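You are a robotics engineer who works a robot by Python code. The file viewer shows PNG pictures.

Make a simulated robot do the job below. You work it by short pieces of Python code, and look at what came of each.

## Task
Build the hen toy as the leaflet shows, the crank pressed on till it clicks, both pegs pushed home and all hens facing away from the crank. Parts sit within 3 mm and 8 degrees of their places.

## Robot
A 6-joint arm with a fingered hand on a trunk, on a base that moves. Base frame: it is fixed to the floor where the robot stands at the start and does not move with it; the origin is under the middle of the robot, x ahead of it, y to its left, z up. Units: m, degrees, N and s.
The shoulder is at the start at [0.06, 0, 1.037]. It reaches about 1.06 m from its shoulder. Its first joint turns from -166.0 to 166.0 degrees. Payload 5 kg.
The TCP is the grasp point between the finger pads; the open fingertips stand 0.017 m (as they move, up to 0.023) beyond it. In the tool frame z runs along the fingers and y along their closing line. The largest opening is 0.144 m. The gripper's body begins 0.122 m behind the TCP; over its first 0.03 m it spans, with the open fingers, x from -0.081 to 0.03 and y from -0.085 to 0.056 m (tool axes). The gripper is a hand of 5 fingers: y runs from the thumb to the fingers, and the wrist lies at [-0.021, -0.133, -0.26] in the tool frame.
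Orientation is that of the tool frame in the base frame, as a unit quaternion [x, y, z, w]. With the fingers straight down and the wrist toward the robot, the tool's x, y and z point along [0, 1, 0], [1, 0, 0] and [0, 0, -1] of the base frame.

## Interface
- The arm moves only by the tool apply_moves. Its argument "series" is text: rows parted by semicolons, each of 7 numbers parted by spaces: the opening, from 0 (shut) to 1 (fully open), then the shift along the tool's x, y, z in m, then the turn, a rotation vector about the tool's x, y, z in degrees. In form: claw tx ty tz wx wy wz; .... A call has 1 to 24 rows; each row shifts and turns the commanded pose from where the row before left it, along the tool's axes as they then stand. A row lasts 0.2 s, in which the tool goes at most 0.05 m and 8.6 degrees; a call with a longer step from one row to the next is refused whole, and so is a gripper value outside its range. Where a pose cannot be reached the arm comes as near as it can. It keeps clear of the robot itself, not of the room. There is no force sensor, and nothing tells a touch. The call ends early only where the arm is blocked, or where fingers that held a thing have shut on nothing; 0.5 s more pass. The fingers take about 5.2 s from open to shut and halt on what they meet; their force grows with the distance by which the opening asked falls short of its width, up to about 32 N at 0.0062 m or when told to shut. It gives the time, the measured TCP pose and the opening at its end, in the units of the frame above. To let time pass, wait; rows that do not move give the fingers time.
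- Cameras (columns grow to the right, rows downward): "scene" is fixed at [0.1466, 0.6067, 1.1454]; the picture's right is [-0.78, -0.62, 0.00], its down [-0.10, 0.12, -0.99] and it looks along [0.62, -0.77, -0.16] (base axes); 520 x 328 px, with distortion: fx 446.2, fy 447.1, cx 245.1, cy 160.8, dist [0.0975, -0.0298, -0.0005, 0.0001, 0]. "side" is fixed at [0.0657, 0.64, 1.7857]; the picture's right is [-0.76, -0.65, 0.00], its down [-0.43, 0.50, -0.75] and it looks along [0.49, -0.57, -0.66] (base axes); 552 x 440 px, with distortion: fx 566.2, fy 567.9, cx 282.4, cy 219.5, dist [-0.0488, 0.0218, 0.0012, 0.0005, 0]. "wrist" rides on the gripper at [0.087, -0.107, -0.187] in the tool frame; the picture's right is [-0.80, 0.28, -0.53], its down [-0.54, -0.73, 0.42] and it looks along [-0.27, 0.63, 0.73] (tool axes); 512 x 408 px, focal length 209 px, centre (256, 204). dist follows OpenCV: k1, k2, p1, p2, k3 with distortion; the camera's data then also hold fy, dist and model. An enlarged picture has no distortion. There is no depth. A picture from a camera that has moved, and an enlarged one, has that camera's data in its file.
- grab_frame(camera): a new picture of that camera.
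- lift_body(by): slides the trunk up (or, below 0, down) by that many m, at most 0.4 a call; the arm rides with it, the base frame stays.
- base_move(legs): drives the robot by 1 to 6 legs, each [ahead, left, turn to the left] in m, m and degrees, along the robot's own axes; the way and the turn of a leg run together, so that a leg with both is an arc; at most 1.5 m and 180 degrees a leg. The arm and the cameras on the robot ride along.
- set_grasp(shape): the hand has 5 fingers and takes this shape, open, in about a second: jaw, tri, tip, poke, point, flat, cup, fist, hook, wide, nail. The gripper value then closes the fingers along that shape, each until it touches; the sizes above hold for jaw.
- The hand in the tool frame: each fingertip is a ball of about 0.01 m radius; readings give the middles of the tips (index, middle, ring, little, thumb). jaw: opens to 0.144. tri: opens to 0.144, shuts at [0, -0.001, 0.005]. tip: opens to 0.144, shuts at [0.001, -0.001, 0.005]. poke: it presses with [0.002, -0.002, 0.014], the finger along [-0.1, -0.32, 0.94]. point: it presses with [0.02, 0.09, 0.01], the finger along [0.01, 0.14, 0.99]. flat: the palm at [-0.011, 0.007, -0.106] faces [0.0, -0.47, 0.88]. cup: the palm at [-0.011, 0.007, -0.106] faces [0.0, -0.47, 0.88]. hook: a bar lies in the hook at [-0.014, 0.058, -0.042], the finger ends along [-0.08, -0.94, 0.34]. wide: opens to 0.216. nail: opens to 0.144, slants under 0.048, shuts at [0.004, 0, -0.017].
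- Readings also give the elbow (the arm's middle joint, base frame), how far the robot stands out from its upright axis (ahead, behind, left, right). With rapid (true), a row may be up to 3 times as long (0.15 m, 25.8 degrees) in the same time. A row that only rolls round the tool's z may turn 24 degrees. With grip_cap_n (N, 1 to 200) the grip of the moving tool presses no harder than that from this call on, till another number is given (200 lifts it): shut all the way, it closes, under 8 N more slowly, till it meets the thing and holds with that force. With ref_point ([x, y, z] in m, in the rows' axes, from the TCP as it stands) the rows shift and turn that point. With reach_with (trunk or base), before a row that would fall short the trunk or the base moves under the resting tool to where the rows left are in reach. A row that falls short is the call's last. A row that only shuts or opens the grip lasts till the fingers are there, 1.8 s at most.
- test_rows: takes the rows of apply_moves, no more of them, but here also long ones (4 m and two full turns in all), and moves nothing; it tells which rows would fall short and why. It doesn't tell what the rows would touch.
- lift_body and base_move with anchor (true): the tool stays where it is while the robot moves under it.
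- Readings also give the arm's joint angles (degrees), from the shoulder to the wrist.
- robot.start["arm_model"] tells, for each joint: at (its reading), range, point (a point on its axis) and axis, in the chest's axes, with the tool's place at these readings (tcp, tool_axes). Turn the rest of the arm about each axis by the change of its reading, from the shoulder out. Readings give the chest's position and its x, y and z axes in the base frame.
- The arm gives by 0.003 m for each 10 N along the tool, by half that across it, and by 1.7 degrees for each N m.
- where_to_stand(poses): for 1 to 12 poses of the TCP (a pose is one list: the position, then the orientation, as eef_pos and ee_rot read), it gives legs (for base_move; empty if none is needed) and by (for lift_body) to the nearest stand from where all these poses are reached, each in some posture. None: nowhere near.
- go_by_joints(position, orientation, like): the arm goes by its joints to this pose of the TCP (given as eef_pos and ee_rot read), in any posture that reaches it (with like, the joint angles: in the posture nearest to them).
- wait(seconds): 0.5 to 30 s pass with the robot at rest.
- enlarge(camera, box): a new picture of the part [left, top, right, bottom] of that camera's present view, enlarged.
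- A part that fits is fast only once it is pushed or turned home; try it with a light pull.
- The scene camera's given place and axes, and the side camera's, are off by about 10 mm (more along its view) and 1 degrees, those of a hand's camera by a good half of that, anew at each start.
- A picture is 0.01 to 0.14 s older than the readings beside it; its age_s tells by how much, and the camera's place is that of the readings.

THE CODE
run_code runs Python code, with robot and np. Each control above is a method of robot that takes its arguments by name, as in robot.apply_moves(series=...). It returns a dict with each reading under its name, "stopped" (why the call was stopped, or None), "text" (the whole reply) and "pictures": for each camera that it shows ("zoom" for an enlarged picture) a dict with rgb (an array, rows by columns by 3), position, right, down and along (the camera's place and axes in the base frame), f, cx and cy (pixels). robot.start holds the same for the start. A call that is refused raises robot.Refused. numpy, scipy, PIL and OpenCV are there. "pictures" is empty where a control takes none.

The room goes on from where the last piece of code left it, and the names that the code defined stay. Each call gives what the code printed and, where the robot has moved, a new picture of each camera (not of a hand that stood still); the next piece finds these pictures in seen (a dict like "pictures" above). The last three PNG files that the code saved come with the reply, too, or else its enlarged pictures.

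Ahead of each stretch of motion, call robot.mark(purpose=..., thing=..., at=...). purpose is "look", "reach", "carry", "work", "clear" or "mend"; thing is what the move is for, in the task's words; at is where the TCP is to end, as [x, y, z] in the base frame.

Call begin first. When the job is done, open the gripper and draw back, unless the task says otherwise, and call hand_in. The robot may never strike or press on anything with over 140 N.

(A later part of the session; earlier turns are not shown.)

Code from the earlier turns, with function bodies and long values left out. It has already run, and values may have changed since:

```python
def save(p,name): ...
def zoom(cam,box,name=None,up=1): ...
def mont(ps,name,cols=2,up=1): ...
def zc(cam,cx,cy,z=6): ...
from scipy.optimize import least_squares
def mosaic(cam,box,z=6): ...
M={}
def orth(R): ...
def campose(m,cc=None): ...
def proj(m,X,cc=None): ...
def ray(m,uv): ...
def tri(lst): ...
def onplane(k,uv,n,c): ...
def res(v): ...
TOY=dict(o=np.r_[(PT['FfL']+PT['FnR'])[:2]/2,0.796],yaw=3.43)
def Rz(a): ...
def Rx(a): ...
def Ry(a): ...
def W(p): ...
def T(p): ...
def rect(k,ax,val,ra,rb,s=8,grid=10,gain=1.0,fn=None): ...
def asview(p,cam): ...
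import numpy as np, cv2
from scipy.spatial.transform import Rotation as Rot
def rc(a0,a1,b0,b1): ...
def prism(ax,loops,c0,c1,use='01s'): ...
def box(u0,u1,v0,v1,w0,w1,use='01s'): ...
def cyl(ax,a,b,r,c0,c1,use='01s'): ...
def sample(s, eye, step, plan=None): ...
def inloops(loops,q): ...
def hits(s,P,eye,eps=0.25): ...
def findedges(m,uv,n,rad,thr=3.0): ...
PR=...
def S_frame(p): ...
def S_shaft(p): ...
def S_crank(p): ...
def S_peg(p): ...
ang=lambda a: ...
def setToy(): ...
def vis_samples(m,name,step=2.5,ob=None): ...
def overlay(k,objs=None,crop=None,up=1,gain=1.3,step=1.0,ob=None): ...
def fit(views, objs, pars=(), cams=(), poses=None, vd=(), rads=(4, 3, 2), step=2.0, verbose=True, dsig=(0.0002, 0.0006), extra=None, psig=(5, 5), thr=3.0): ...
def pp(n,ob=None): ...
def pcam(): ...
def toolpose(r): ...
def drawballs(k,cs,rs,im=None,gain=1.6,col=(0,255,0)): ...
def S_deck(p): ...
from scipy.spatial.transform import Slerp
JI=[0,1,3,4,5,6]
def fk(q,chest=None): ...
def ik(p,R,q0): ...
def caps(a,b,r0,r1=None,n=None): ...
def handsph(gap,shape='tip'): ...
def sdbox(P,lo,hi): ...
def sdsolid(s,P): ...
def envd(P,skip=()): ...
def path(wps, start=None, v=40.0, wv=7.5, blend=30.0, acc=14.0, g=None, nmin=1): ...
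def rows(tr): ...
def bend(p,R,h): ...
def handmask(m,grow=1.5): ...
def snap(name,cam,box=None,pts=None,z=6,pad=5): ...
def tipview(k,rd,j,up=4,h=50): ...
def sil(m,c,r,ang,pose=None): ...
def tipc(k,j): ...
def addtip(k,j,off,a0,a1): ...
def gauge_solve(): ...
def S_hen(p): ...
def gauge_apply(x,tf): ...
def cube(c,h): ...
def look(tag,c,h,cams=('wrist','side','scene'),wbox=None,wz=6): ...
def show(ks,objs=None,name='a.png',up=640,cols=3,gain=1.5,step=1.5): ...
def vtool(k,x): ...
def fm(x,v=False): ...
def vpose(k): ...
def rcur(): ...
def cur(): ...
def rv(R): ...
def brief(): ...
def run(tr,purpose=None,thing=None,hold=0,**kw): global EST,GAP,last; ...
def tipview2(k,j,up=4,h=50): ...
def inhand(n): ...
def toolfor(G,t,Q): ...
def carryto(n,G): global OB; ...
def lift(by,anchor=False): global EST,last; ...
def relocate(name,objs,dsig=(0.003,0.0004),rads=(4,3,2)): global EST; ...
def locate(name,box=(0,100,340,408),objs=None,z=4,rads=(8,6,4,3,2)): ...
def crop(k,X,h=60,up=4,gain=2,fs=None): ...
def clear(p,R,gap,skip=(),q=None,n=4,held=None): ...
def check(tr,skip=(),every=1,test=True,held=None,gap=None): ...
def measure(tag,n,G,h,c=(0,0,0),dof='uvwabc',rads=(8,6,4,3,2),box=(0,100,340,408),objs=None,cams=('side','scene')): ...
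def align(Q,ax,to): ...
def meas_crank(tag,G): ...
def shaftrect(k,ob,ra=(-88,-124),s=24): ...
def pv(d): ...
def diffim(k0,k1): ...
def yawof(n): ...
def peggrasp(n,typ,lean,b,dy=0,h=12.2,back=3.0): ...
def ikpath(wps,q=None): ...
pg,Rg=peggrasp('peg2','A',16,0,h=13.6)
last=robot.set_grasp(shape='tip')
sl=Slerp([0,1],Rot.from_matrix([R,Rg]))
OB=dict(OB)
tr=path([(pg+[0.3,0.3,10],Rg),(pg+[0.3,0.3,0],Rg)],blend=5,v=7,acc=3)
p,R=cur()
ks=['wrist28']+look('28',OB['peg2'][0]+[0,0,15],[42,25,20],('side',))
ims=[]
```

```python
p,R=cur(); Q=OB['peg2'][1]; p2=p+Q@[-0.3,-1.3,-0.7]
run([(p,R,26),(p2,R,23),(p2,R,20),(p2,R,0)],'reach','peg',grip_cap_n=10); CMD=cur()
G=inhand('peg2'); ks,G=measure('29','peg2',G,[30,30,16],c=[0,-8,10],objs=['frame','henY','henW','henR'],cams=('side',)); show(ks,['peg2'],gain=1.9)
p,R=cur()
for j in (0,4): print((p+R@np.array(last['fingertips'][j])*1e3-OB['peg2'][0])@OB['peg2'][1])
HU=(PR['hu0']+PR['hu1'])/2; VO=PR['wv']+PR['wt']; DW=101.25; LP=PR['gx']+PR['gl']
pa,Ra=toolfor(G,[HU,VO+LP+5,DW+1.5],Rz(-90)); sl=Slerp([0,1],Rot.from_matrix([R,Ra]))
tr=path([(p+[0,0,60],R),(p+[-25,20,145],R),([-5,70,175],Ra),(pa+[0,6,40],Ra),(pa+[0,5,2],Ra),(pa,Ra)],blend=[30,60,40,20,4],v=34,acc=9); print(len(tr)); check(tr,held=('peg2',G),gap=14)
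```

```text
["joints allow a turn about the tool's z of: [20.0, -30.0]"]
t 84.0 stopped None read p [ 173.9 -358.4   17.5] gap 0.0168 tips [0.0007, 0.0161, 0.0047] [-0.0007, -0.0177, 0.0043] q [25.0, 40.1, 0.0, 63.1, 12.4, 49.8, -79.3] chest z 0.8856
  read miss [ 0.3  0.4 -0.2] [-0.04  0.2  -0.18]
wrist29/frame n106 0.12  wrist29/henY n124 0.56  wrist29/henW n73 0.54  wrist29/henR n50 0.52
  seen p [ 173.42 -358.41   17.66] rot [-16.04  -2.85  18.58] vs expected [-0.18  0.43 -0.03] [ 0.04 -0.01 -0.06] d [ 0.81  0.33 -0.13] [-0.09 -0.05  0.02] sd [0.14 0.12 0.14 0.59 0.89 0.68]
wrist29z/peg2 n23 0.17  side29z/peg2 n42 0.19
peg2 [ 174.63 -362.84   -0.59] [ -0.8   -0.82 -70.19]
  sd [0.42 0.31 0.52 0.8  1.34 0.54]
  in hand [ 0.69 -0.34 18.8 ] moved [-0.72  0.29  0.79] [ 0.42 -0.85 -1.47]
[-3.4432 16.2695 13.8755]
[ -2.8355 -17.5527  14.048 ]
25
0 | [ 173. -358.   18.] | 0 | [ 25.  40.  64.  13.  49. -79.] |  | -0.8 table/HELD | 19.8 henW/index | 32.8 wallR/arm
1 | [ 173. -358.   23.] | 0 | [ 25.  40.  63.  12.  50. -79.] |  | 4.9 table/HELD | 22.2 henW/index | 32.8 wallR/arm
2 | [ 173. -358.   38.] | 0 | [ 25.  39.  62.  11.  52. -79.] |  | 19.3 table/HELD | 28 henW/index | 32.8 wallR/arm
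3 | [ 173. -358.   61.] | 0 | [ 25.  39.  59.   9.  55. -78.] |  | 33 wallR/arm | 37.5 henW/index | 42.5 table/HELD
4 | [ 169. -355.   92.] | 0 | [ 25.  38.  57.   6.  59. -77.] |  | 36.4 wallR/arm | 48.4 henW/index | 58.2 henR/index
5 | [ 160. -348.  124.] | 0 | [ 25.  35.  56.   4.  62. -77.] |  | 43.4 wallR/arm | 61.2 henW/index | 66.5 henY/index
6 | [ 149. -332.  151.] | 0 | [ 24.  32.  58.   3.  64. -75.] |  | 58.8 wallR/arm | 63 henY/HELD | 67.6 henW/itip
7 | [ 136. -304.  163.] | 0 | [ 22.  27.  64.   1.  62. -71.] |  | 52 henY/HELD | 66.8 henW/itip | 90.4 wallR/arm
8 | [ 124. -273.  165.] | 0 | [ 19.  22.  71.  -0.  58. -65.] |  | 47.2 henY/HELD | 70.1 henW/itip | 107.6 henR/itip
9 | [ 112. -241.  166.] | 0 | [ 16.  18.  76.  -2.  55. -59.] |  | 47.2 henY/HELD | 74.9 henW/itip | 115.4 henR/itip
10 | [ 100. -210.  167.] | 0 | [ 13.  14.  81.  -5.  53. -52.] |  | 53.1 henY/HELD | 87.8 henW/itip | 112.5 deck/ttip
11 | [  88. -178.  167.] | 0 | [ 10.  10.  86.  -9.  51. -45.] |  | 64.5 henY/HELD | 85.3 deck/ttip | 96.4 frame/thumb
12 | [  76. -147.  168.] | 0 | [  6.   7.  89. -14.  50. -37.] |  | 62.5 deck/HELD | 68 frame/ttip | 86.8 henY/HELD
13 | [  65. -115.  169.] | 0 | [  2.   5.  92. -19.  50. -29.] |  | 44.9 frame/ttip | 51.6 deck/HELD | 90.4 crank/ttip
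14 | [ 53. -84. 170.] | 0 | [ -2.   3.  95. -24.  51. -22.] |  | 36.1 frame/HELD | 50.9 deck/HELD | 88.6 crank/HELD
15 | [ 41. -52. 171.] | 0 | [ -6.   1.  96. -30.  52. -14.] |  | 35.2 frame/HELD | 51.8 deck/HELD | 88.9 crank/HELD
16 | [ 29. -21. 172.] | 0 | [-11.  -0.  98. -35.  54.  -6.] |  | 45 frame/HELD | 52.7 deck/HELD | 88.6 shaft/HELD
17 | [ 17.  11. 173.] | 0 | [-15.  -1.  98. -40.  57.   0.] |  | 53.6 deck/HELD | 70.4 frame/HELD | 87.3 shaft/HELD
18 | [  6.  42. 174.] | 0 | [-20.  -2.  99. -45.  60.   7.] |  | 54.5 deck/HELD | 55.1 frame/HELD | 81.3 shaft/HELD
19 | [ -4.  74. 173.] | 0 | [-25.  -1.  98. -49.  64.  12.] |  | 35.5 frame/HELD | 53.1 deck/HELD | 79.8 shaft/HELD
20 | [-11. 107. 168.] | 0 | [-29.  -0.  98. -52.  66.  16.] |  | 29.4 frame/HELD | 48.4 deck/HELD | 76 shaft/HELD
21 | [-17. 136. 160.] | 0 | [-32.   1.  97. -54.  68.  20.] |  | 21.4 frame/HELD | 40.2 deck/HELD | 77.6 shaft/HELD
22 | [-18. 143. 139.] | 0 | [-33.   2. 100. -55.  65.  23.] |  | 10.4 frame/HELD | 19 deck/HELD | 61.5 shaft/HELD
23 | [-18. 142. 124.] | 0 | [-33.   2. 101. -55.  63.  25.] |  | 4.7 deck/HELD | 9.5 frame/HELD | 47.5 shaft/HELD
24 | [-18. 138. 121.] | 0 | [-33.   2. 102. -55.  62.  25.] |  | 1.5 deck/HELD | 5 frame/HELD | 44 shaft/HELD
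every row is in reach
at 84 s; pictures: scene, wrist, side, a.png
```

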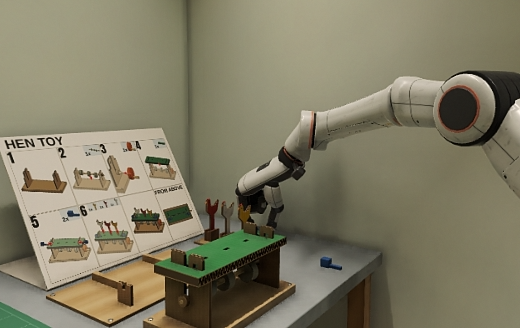

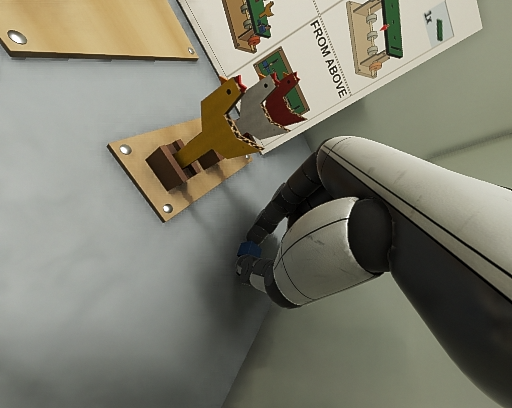

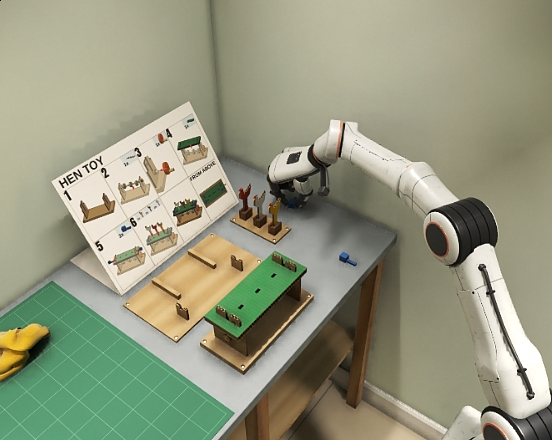

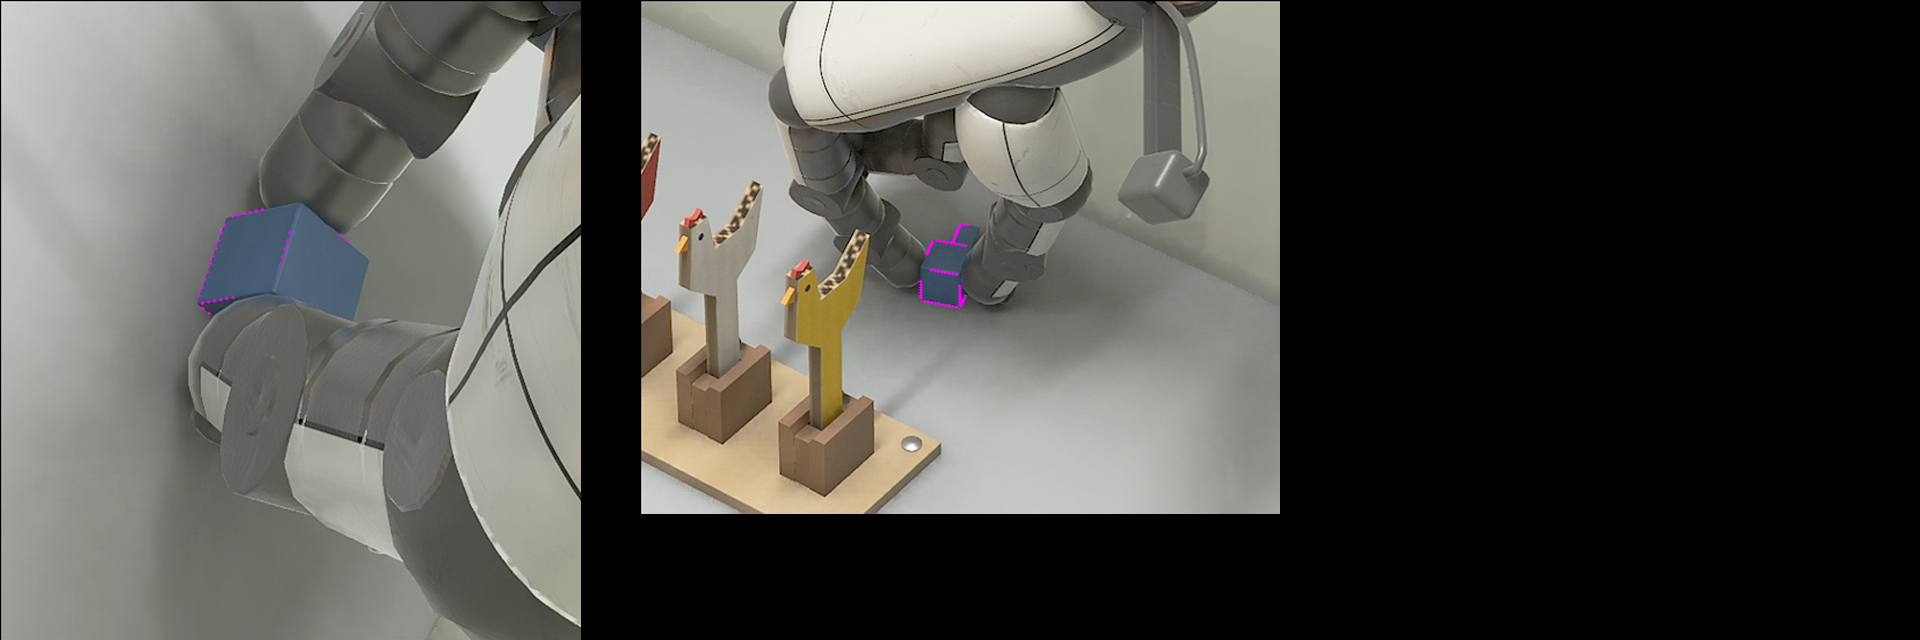

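```python
OB['peg2']=(np.r_[OB['peg2'][0][:2]-[0.3,-0.3],0],Rz(-70.7)); G=inhand('peg2')
pa,Ra=toolfor(G,[HU,VO+LP+9,DW+4],Rz(-90))
tr=path([(p+[0,0,60],R),(p+[-25,20,140],R),([-5,70,168],Ra),(pa+[0,4,36],Ra),(pa,Ra)],blend=[30,60,40,20],v=34,acc=8); print(len(tr))
run(tr,'carry','peg'); CMD=cur()
STATIC=['frame','deck']
def pegrep(n):
    t,Q=OB[n]; tip=t+Q@[LP,0,0]; print('  tip (bottom centre)',np.round(tip,2),'du',round(tip[0]-HU,2),'dw',round(tip[2]-DW,2),'to tab',round(abs(tip[1])-VO,2),'head gap',round(abs((t+Q@[PR['gx'],0,10])[1])-VO,2))
handmask.__defaults__=(0.3,)
ks,G=measure('30','peg2',G,[30,30,16],c=[0,-10,8]); pegrep('peg2'); show(ks,['peg2','frame'],gain=1.9)
```

```text
25
["joints allow a turn about the tool's z of: [90.0, -130.0]"]
t 90.0 stopped None read p [-16.7 140.5 123.2] gap 0.0143 tips [0.0013, 0.0157, 0.006] [0.0008, -0.017, 0.0039] q [-32.7, 3.2, 0.0, 100.1, -54.5, 64.3, 23.0] chest z 0.8856
  read miss [ 0.7 -1.1  0.3] [ 0.11  0.28 -0.04]
wrist30/frame n419 0.21  wrist30/deck n97 0.19
  seen p [-17.05 139.84 123.17] rot [-16.2    0.18  -0.67] vs expected [ 0.38 -1.81  0.27] [ 0.02  0.29 -0.12] d [-1.46 -1.39  0.26] [-0.02  0.05 -0.05] sd [0.22 0.22 0.35 0.88 0.68 0.45]
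wrist30z/peg2 n29 0.36  scene30z/peg2 n39 0.36
peg2 [-17.25 135.78 104.39] [ -1.67  -0.09 -93.4 ]
  sd [0.25 0.25 0.22 0.35 1.09 0.4 ]
  in hand [ 1.35 -0.13 19.17] moved [0.45 0.4  1.04] [ 2.24 -0.07  2.76]
  tip (bottom centre) [-19.25 102.05 104.44] du -1.32 dw 3.19 to tab 7.39 head gap 32.29
at 90 s; pictures: scene, wrist, side, a.png
```

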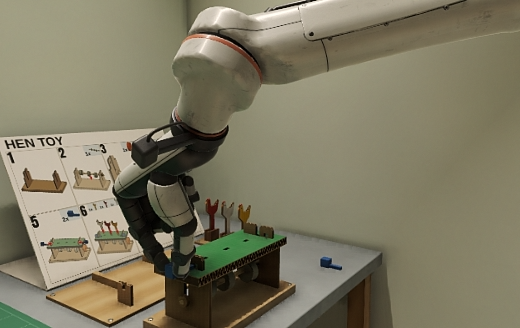

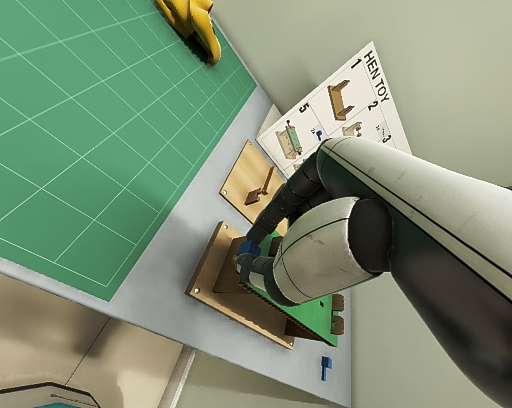

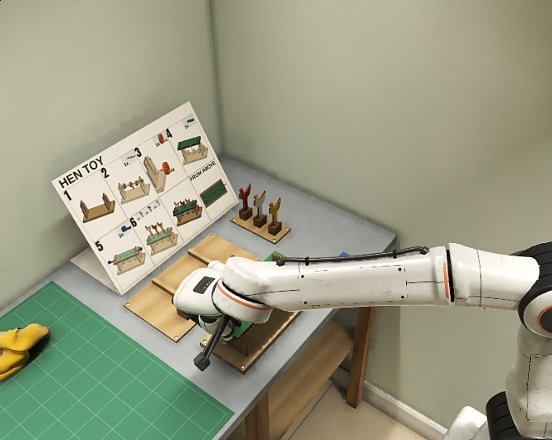

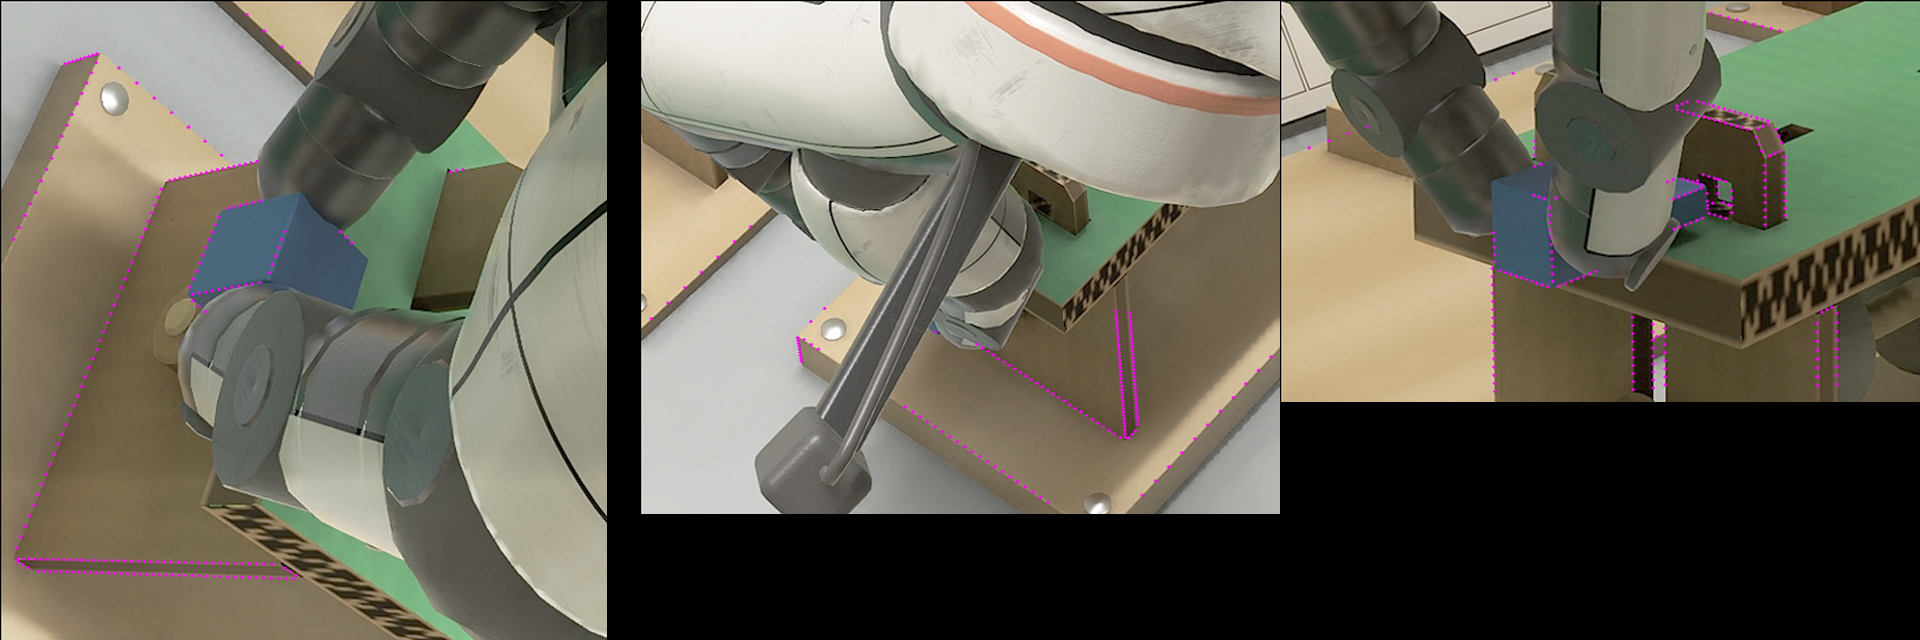

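```python
def bluemask(k,grow=-1.5):
    m=M[k]; handmask(m,grow); a=cv2.GaussianBlur(m['rgb'],(0,0),1).astype(float); bl=((a[...,2]-a[...,0])>0.3*a[...,2]+2).astype(np.uint8)
    m['mask']=(m['mask']|(1-cv2.dilate(bl,np.ones((7,7),np.uint8)))).astype(np.uint8)
def pegfit(ks,n,rads=(4,3,2,1.5),dof='uvwabc'):
    for k in ks: bluemask(k)
    fit(ks,[n],poses={n:dof},rads=rads,step=1.0,thr=1.5); pp(n); print('  sd',np.round(fit.sd,2)); pegrep(n)
    ims=[]
    for k in ks:
        uv=proj(M[k],W(OB[n][0]+OB[n][1]@[10,0,8])).astype(int); h=int(32*M[k]['f']/np.linalg.norm(campose(M[k])[0]-W(OB[n][0]))/1e3)
        ims.append(overlay(k,[n],[max(0,uv[0]-h),max(0,uv[1]-h),uv[0]+h,uv[1]+h],up=640,gain=1.9,step=1.0))
    mont(ims,'a.png',cols=3); return inhand(n)
G=pegfit([ks[0],ks[2]],'peg2')
```

```text
wrist30z/peg2 n69 0.45  scene30z/peg2 n89 0.39
peg2 [-17.26 135.81 104.41] [ -1.65  -0.09 -93.45]
  sd [0.17 0.17 0.15 0.23 0.7  0.29]
  tip (bottom centre) [-19.29 102.08 104.46] du -1.35 dw 3.21 to tab 7.42 head gap 32.32
at 90 s; pictures: a.png
```

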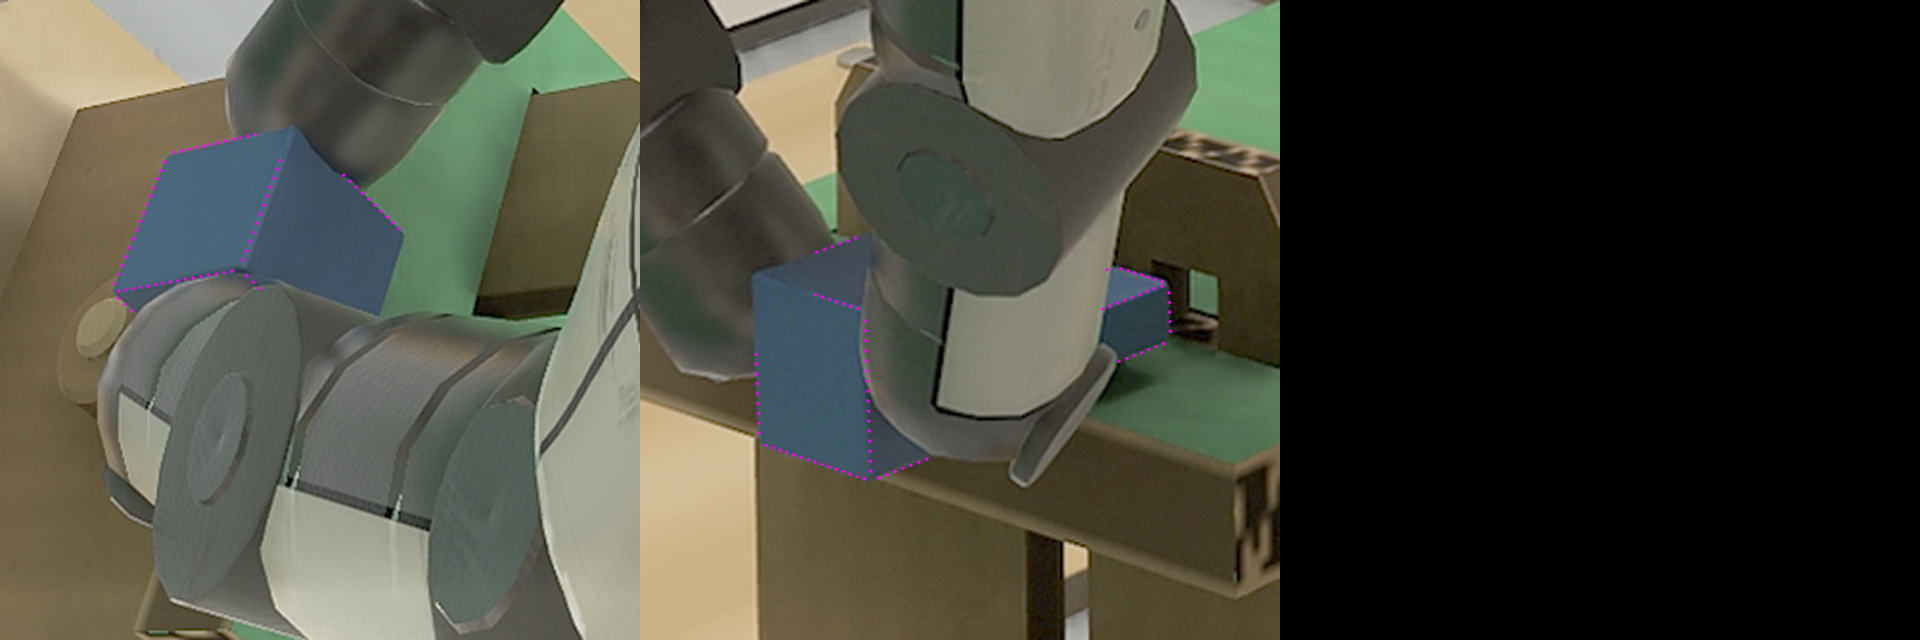

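```python
p1,R1=toolfor(G,[HU,VO+LP+5.5,DW+0.55],Rz(-90)); p2,R2=toolfor(G,[HU,VO+LP+2.2,DW+0.55],Rz(-90))
run(path([(p1,R1),(p2,R2)],blend=1,v=2,wv=1.5,acc=1.5),'carry','peg'); CMD=cur()
def meas_peg(tag,n,G,cams=('scene',),sgn=-1):
    carryto(n,G); locate('wrist'+tag); carryto(n,G); M['wrist'+tag]['OB']=OB
    ks=look(tag+'z',OB[n][0]+[0,10*sgn,8],[30,30,16],('wrist',)+tuple(cams)); M[ks[0]]['d']=M['wrist'+tag]['d']
    G2=pegfit(ks,n,rads=(8,5,3,2,1.5)); print('  in hand moved',np.round(G2[0]-G[0],2),rv(G2[1]@G[1].T)); return ks,G2
ks,G2=meas_peg('31','peg2',G)
```

```text
["joints allow a turn about the tool's z of: [100.0, -130.0]"]
t 91.4 stopped None read p [-16.4 136.4 121.2] gap 0.0128 tips [0.0013, 0.0156, 0.006] [0.0008, -0.017, 0.0039] q [-31.9, 0.8, 0.0, 103.7, -53.1, 58.8, 22.7] chest z 0.8856
  read miss [2.1 1.7 0.6] [ 0.32  0.15 -0.04]
wrist31/frame n441 0.23  wrist31/deck n107 0.19
  seen p [-17.68 135.6  120.58] rot [-15.89  -1.88   2.44] vs expected [0.83 0.95 0.02] [ 0.26  0.06 -0.09] d [-0.25 -1.   -0.42] [ 0.03  0.   -0.03] sd [0.22 0.21 0.32 0.81 0.69 0.44]
wrist31z/peg2 n64 0.19  scene31z/peg2 n78 0.30
peg2 [-17.63 131.85 101.79] [ -0.35   0.36 -87.92]
  sd [0.19 0.16 0.15 0.32 0.67 0.36]
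  tip (bottom centre) [-16.4   98.08 101.57] du 1.53 dw 0.32 to tab 3.42 head gap 28.29
  in hand moved [ 0.18 -0.49 -0.05] [-0.32  0.17 -2.15]
at 91 s; pictures: scene, wrist, side, a.png
```

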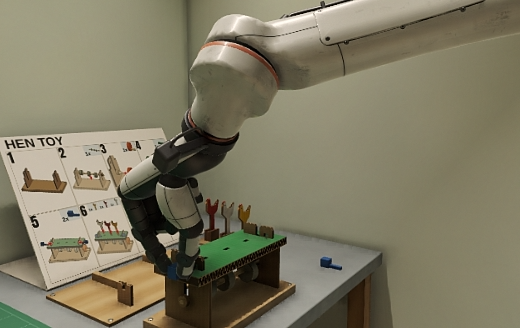

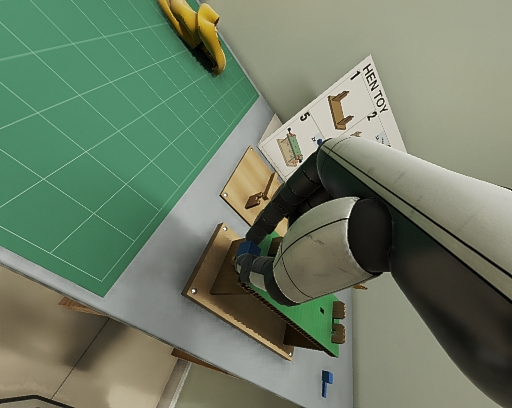

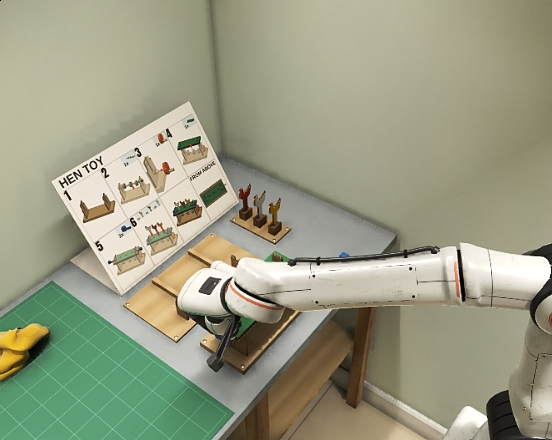

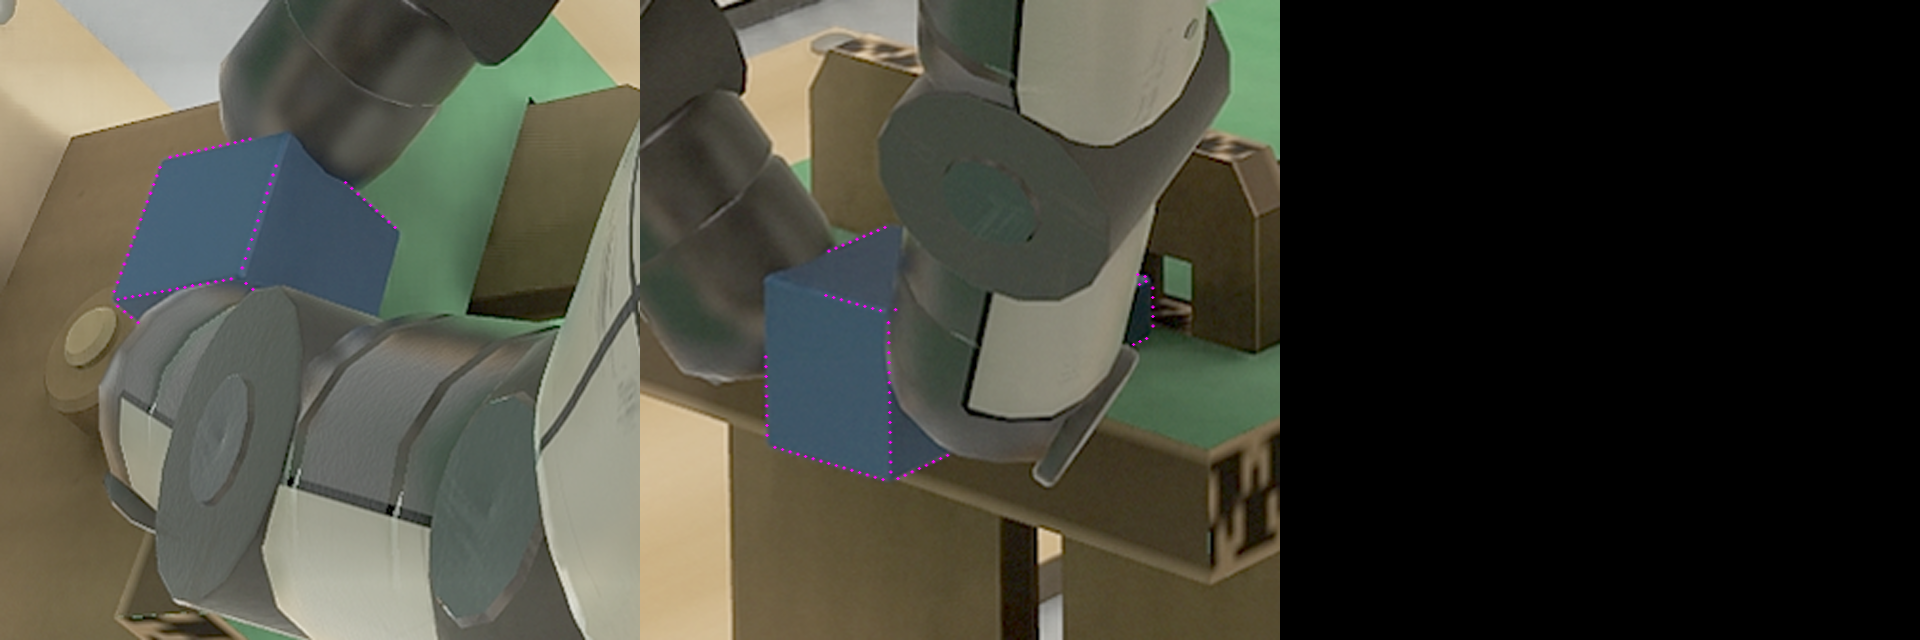

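```python
def wcrop(k,t=[0,0,8],h=130,up=2.4):
    a,A=vpose(k); return crop(k,a+A@t,h,up,fs=1254)
ims=[cv2.cvtColor(wcrop(k),cv2.COLOR_RGB2GRAY) for k in ['wrist29z','wrist30z','wrist31z']]
eq=lambda g: cv2.normalize(cv2.GaussianBlur(g,(0,0),1).astype(float)-cv2.GaussianBlur(g,(0,0),12)*0.8,None,0,255,cv2.NORM_MINMAX).astype(np.uint8)
ims=[eq(i) for i in ims]
mont([np.dstack([ims[0],ims[1],ims[1]]),np.dstack([ims[1],ims[2],ims[2]]),np.dstack([ims[0],ims[2],ims[2]])],'b.png',cols=3)
```

```text
at 91 s; pictures: b.png
```

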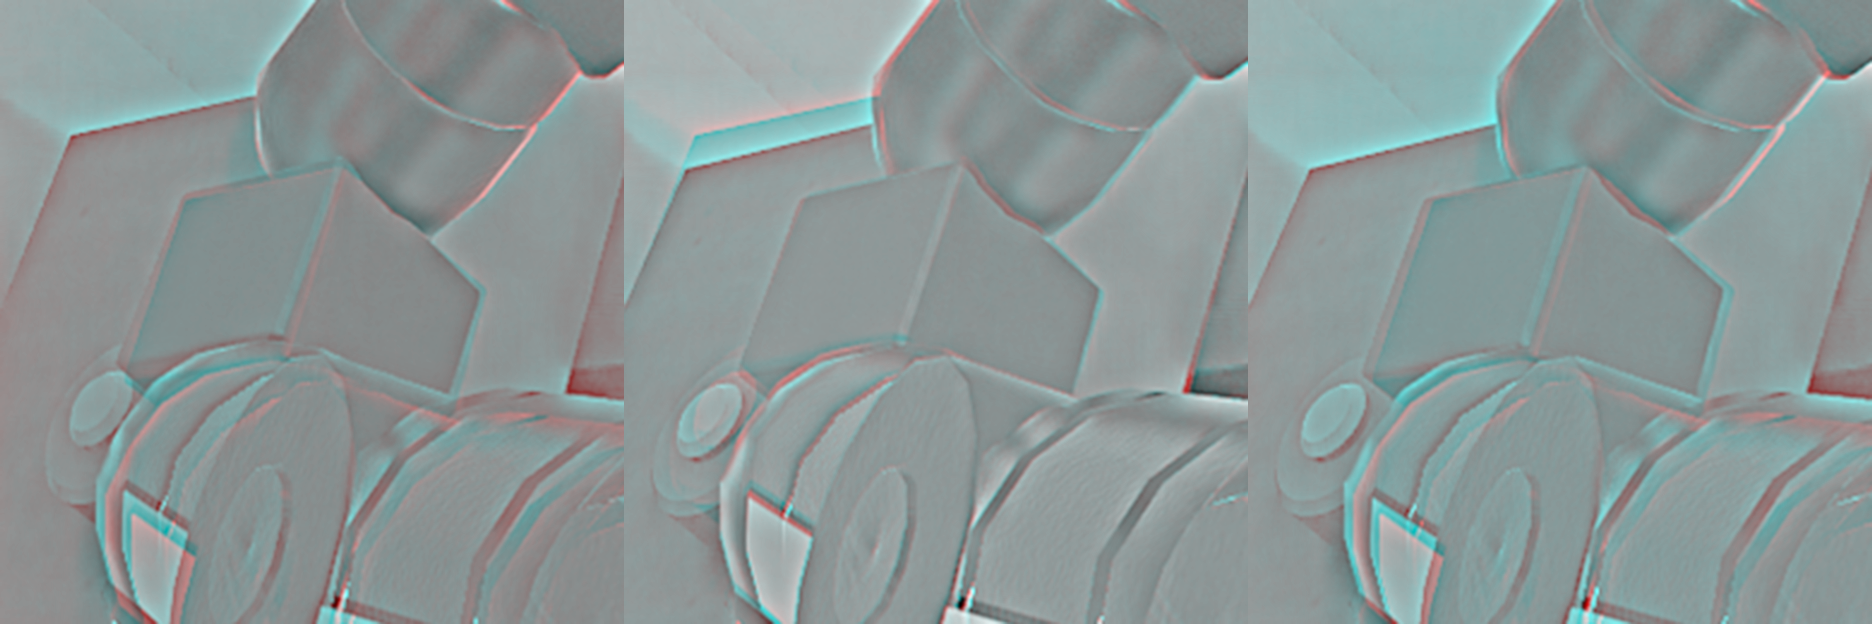

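```python
G=G2; QP=Ry(1.8)@Rz(-90)
def pegat(G,Q,sgn,dist,dw=0.5,du=0): tip=np.array([HU+du,sgn*(VO+dist),DW+dw]); return toolfor(G,tip-Q@[LP,0,0],Q)
p1,R1=pegat(G,QP,1,2.4,du=0.15); p2,R2=pegat(G,QP,1,1.2,du=0.15)
run(path([(p1,R1),(p2,R2)],blend=0.3,v=1.2,wv=1.2,acc=1.0),'carry','peg'); CMD=cur()
ks,G2=meas_peg('32','peg2',G)
```

```text
["joints allow a turn about the tool's z of: [100.0, -130.0]"]
t 92.7 stopped None read p [-16.2 132.8 122.6] gap 0.0128 tips [0.0013, 0.0156, 0.006] [0.0008, -0.017, 0.0039] q [-32.0, 2.0, 0.0, 102.0, -54.1, 62.0, 22.3] chest z 0.8856
  read miss [ 1.  -0.8  2.1] [-0.41 -0.36  0.33]
wrist32/frame n451 0.20  wrist32/deck n118 0.20
  seen p [-17.54 132.62 121.39] rot [-16.65  -0.54   0.8 ] vs expected [-0.31 -0.91  0.88] [-0.37 -0.36  0.26] d [-0.48 -0.31  0.06] [-0.08  0.02 -0.01] sd [0.21 0.2  0.33 0.82 0.68 0.41]
wrist32z/peg2 n68 0.26  scene32z/peg2 n79 0.22
peg2 [-17.75 128.45 102.42] [ -1.29  -0.51 -89.39]
  sd [0.18 0.16 0.14 0.29 0.66 0.36]
  tip (bottom centre) [-17.38  94.66 102.72] du 0.55 dw 1.47 to tab 0.01 head gap 25.04
  in hand moved [-0.09  0.21  0.28] [-0.24 -0.13 -0.3 ]
at 93 s; pictures: scene, wrist, side, a.png
```

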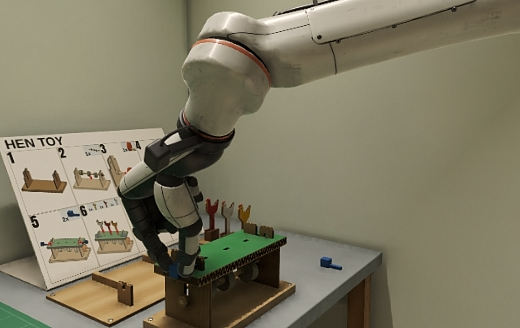

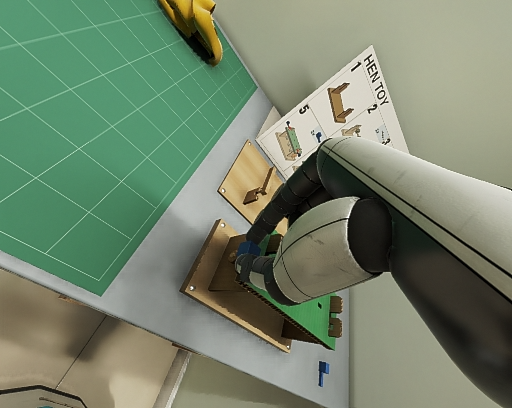

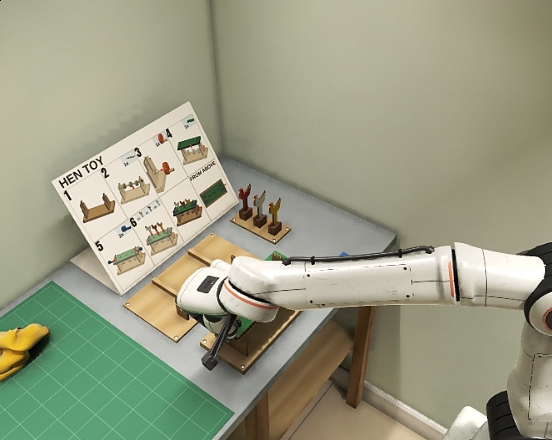

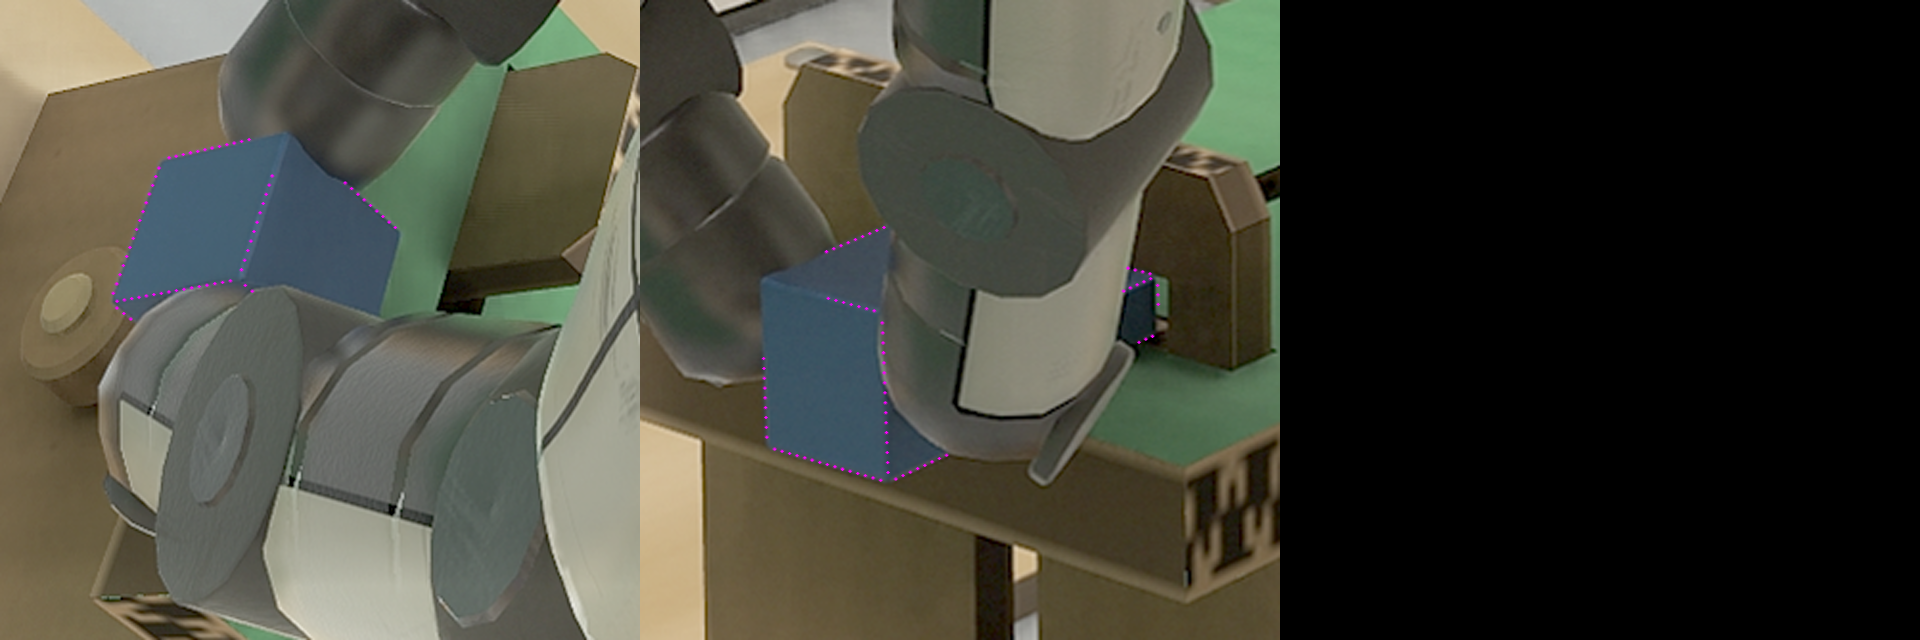

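```python
def qof(p,R,q0,chest):
    global last
    sv=last; last=dict(last,**{'chest position':chest}); q,e=ik(W(p),Rz(TOY['yaw'])@R,q0); last=sv; return q
def jac(q):
    a,B,pts,axs=fk(q); Z=Rz(-TOY['yaw']); return np.array([np.r_[Z@np.cross(x,a-c)*1e3*np.pi/180,Z@x] for c,x in zip(pts,axs)]).T
def seq(k0,items):
    ch=M[k0]['read']['chest position']; q=np.array(M[k0]['read']['joint angles']); out=[]; prev=vpose(k0)
    for k,via,err in items:
        p,R=vpose(k); e=np.zeros(6) if err is None else np.array(err); pe=p-e[:3]; Re=Rot.from_rotvec(-e[3:],degrees=True).as_matrix()@R
        t_=path(via(prev[0],prev[1],pe,Re)+[(pe,Re)],start=prev,v=6,wv=1.5,acc=3,blend=30 if np.linalg.norm(pe-prev[0])>100 else 2,nmin=10); Q=[]
        for a,b,_ in t_: q=qof(a,b,q,ch); Q.append(q[JI].copy())
        out.append((k,np.diff(Q,axis=0),jac(q),None if err is None else e)); prev=(p,R)
    return out
N=lambda *a: []
SEQ=[seq('wrist1',[('wrist2',lambda p,R,a,A:[(a+[-35,-10,88],A)],None),('wrist3w',N,[-0.5,-0.45,1.06,0.11,0.25,-0.11]),('wrist4',N,[-0.08,0.27,-0.53,-0.06,-0.12,-0.05]),
      ('wrist5',lambda p,R,a,A:[(p+[0,0,70],R),(a+[65,0,14],None),(a+[0,0,12],A)],[-0.6,-0.12,-0.22,0.02,-0.11,0.13]),('wrist6',lambda p,R,a,A:[(a+[0,0,72],A)],[0.69,0.44,0.2,-0.08,-0.12,-0.05])]),
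 seq('wrist11',[('wrist12',lambda p,R,a,A:[(p+[-15,0,90],R),([120,-275,175],None),(a+[10,-11,33],None)],None),('wrist13',lambda p,R,a,A:[(a+[0,-2,8],A)],[0.59,-0.88,-0.58,-0.32,-0.03,0.19]),('wrist14',lambda p,R,a,A:[(a+[0,-5.8,0],A)],[-0.69,0.12,0.07,-0.07,0,-0.02])]),
 seq('wrist19',[('wrist20',lambda p,R,a,A:[([48,-124,165],None),([130,-65,160],None)],None),('wrist21',lambda p,R,a,A:[(a+[0,0,28],A)],[-0.29,-1.11,-0.13,-0.05,-0.01,-0.05]),
      ('wrist23',lambda p,R,a,A:[(p+[0,0,50],R),(a+[125,0,12],None),(a+[0,0,12],A)],[-0.06,-0.38,-1.03,0,0.03,0.08]),('wrist24',lambda p,R,a,A:[(a+[0,0,6.5],A)],[0.34,-0.12,0.96,0.06,0.1,-0.2]),('wrist26',lambda p,R,a,A:[(a+[0,0,26],A)],[0.19,-0.31,0.46,0.11,0.11,-0.18]),
      ('wrist27',lambda p,R,a,A:[(p+[8,-15,62],R),(a+[-22,18,120],A),(a+[0,0,40],A)],None),('wrist28',lambda p,R,a,A:[(a+[0,0,10],A)],[1.15,-0.35,0.58,-0.18,-0.26,0.22]),('wrist29',N,[-0.18,0.43,-0.03,0.04,-0.01,-0.06]),
      ('wrist30',lambda p,R,a,A:[(p+[-25,20,140],R),([-5,70,168],A),(a+[0,4,36],A)],None),('wrist31',lambda p,R,a,A:[(a+[0,3.3,0],A)],[0.83,0.95,0.02,0.26,0.06,-0.09]),('wrist32',lambda p,R,a,A:[(a+[0,1.2,0],A)],[-0.31,-0.91,0.88,-0.37,-0.36,0.26])])]
def play(s,dQ,b):
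    for d in dQ: s=np.clip(s-d,-b,b)
    return s
def fb(b,v=False):
    r=[]
    for S in SEQ:
        s=np.zeros(6)
        for k,dQ,J,e in S:
            s2=play(s,dQ,abs(b))
            if e is not None:
                pr=J@((s2-s)*np.sign(b)); r.append((pr-e)*[1,1,1,3,3,3])
                if v: print(k,np.round(e,2),np.round(pr,2),'as joints',np.round(np.linalg.solve(J,e),2),'dq',np.round(dQ.sum(0),1))
            s=s2
    return np.concatenate(r)
s=least_squares(fb,np.full(6,0.05),x_scale=0.02); print(s.x,np.sqrt((s.fun**2).mean()),np.sqrt((fb(np.zeros(6))**2).mean())); fb(s.x,True);
```

```text
[-0.0059  0.0174 -0.0106  0.0172 -0.0606  0.1125] 0.5052490025512126 0.5255292117294266
wrist3w [-0.5  -0.45  1.06  0.11  0.25 -0.11] [ 0.01 -0.14  0.    0.   -0.   -0.01] as joints [ 0.05  0.02 -0.3  -0.04  0.62 -0.15] dq [ 0.5  2.4  4.7  1.5 -9.6  3.5]
wrist4 [-0.08  0.27 -0.53 -0.06 -0.12 -0.05] [-0.01  0.24  0.01  0.03  0.    0.01] as joints [-0.08 -0.07  0.21 -0.38 -0.29  0.52] dq [-0.1  0.1  0.1 -0.3 -0.2  0.4]
wrist5 [-0.6  -0.12 -0.22  0.02 -0.11  0.13] [ 0.15 -0.12 -0.35 -0.04  0.03 -0.  ] as joints [ 0.11 -0.17  0.23  0.42 -0.22 -0.34] dq [ -0.7 -21.8   8.   -3.6  16.1  -5. ]
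wrist6 [ 0.69  0.44  0.2  -0.08 -0.12 -0.05] [-0.02 -0.    0.07  0.   -0.01 -0.  ] as joints [-0.15  0.05 -0.01 -0.54 -0.16  0.6 ] dq [ -0.3  -0.9  11.7   0.1 -12.5   7. ]
wrist13 [ 0.59 -0.88 -0.58 -0.32 -0.03  0.19] [ 0.12 -0.17 -0.5  -0.12 -0.   -0.01] as joints [-0.03  0.14 -0.34 -0.26 -0.03 -0.01] dq [ 1.8  6.4  3.5  7.1  3.6 -6.7]
wrist14 [-0.69  0.12  0.07 -0.07  0.   -0.02] [-0.04 -0.01 -0.38 -0.03 -0.04  0.04] as joints [ 0.02 -0.14  0.16 -0.01 -0.06 -0.03] dq [-0.5 -0.7  1.   0.6 -0.7  0.1]
wrist21 [-0.29 -1.11 -0.13 -0.05 -0.01 -0.05] [-0.12 -0.13 -0.21 -0.03  0.02  0.01] as joints [ 0.07 -0.07  0.12 -0.03 -0.08  0.02] dq [-1.2  4.6  3.2  1.3 -9.1  4.3]
wrist23 [-0.06 -0.38 -1.03  0.    0.03  0.08] [ 0.    0.   -0.04 -0.    0.   -0.  ] as joints [ 0.08  0.03  0.1   0.18 -0.13 -0.19] dq [ -0.7 -39.6  37.3  -1.4   2.7   0.3]
wrist24 [ 0.34 -0.12  0.96  0.06  0.1  -0.2 ] [-0.   -0.    0.04  0.   -0.    0.  ] as joints [-0.01  0.09 -0.26 -0.19  0.32  0.18] dq [-0.2  0.2  1.1 -0.2 -1.5  1.3]
wrist26 [ 0.19 -0.31  0.46  0.11  0.11 -0.18] [0. 0. 0. 0. 0. 0.] as joints [ 0.06  0.08 -0.18 -0.03  0.25  0.06] dq [-0.   0.7  3.5  1.2 -5.1  1.6]
wrist28 [ 1.15 -0.35  0.58 -0.18 -0.26  0.22] [-0. -0.  0.  0. -0. -0.] as joints [ 0.01  0.01  0.    0.34 -0.24 -0.42] dq [ 0.1  0.6  1.9  1.6 -2.4 -0.6]
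wrist29 [-0.18  0.43 -0.03  0.04 -0.01 -0.06] [-0.04  0.02 -0.48  0.02  0.03 -0.  ] as joints [-0.02 -0.08  0.13  0.03 -0.08  0.09] dq [ 0.1 -0.2  0.4  0.2 -0.2 -0.2]
wrist31 [ 0.83  0.95  0.02  0.26  0.06 -0.09] [ 0.15  0.11 -0.28  0.1  -0.03 -0.16] as joints [ 0.07  0.16 -0.22  0.29 -0.04 -0.03] dq [ 0.8 -2.5  3.8  1.  -5.5 -0.1]
wrist32 [-0.31 -0.91  0.88 -0.37 -0.36  0.26] [-0.14 -0.07 -0.06  0.    0.02 -0.03] as joints [-0.14 -0.28  0.36 -0.55 -0.2   0.23] dq [ 0.   1.5 -2.1 -0.4  3.4 -0.7]
at 93 s; pictures: none, as the robot has not moved
```

```python
G=G2; p,R=cur(); c=np.array([-0.42,0,-0.95])
run([(p,R,0),(p+c*0.8,R,0),(p+c+[0,-0.2,0],R,0),(p+c+[0,-1.2,0],R,0),(p+c+[0,-2.5,0],R,0),(p+c+[0,-3.8,0],R,0)],'work','peg'); CMD=cur()
ks,G2=meas_peg('33','peg2',G)
```

```text
["joints allow a turn about the tool's z of: [100.0, -130.0]"]
t 94.1 stopped None read p [-17.1 130.8 120.4] gap 0.0128 tips [0.0013, 0.0156, 0.006] [0.0008, -0.017, 0.0039] q [-31.6, 1.7, 0.0, 102.4, -53.9, 61.5, 22.2] chest z 0.8856
  read miss [ 0.8  2.  -0.1] [0.05 0.08 0.06]
wrist33/frame n464 0.20  wrist33/deck n113 0.18
  seen p [-17.36 129.27 120.24] rot [-16.64  -0.56   0.82] vs expected [ 0.59  0.45 -0.2 ] [ 0.02 -0.02  0.02] d [-0.4  -0.63  1.12] [-0.    0.02 -0.05] sd [0.2  0.19 0.29 0.74 0.64 0.41]
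wrist33z/peg2 n68 0.23  scene33z/peg2 n57 0.25
peg2 [-17.47 125.   100.91] [ -2.61   1.31 -89.4 ]
  sd [0.18 0.17 0.17 0.46 0.66 0.43]
  tip (bottom centre) [-17.11  91.22 100.14] du 0.83 dw -1.11 to tab -3.43 head gap 21.28
  in hand moved [-0.    0.09  0.37] [ 1.28  1.81 -0.35]
at 94 s; pictures: scene, wrist, side, a.png
```

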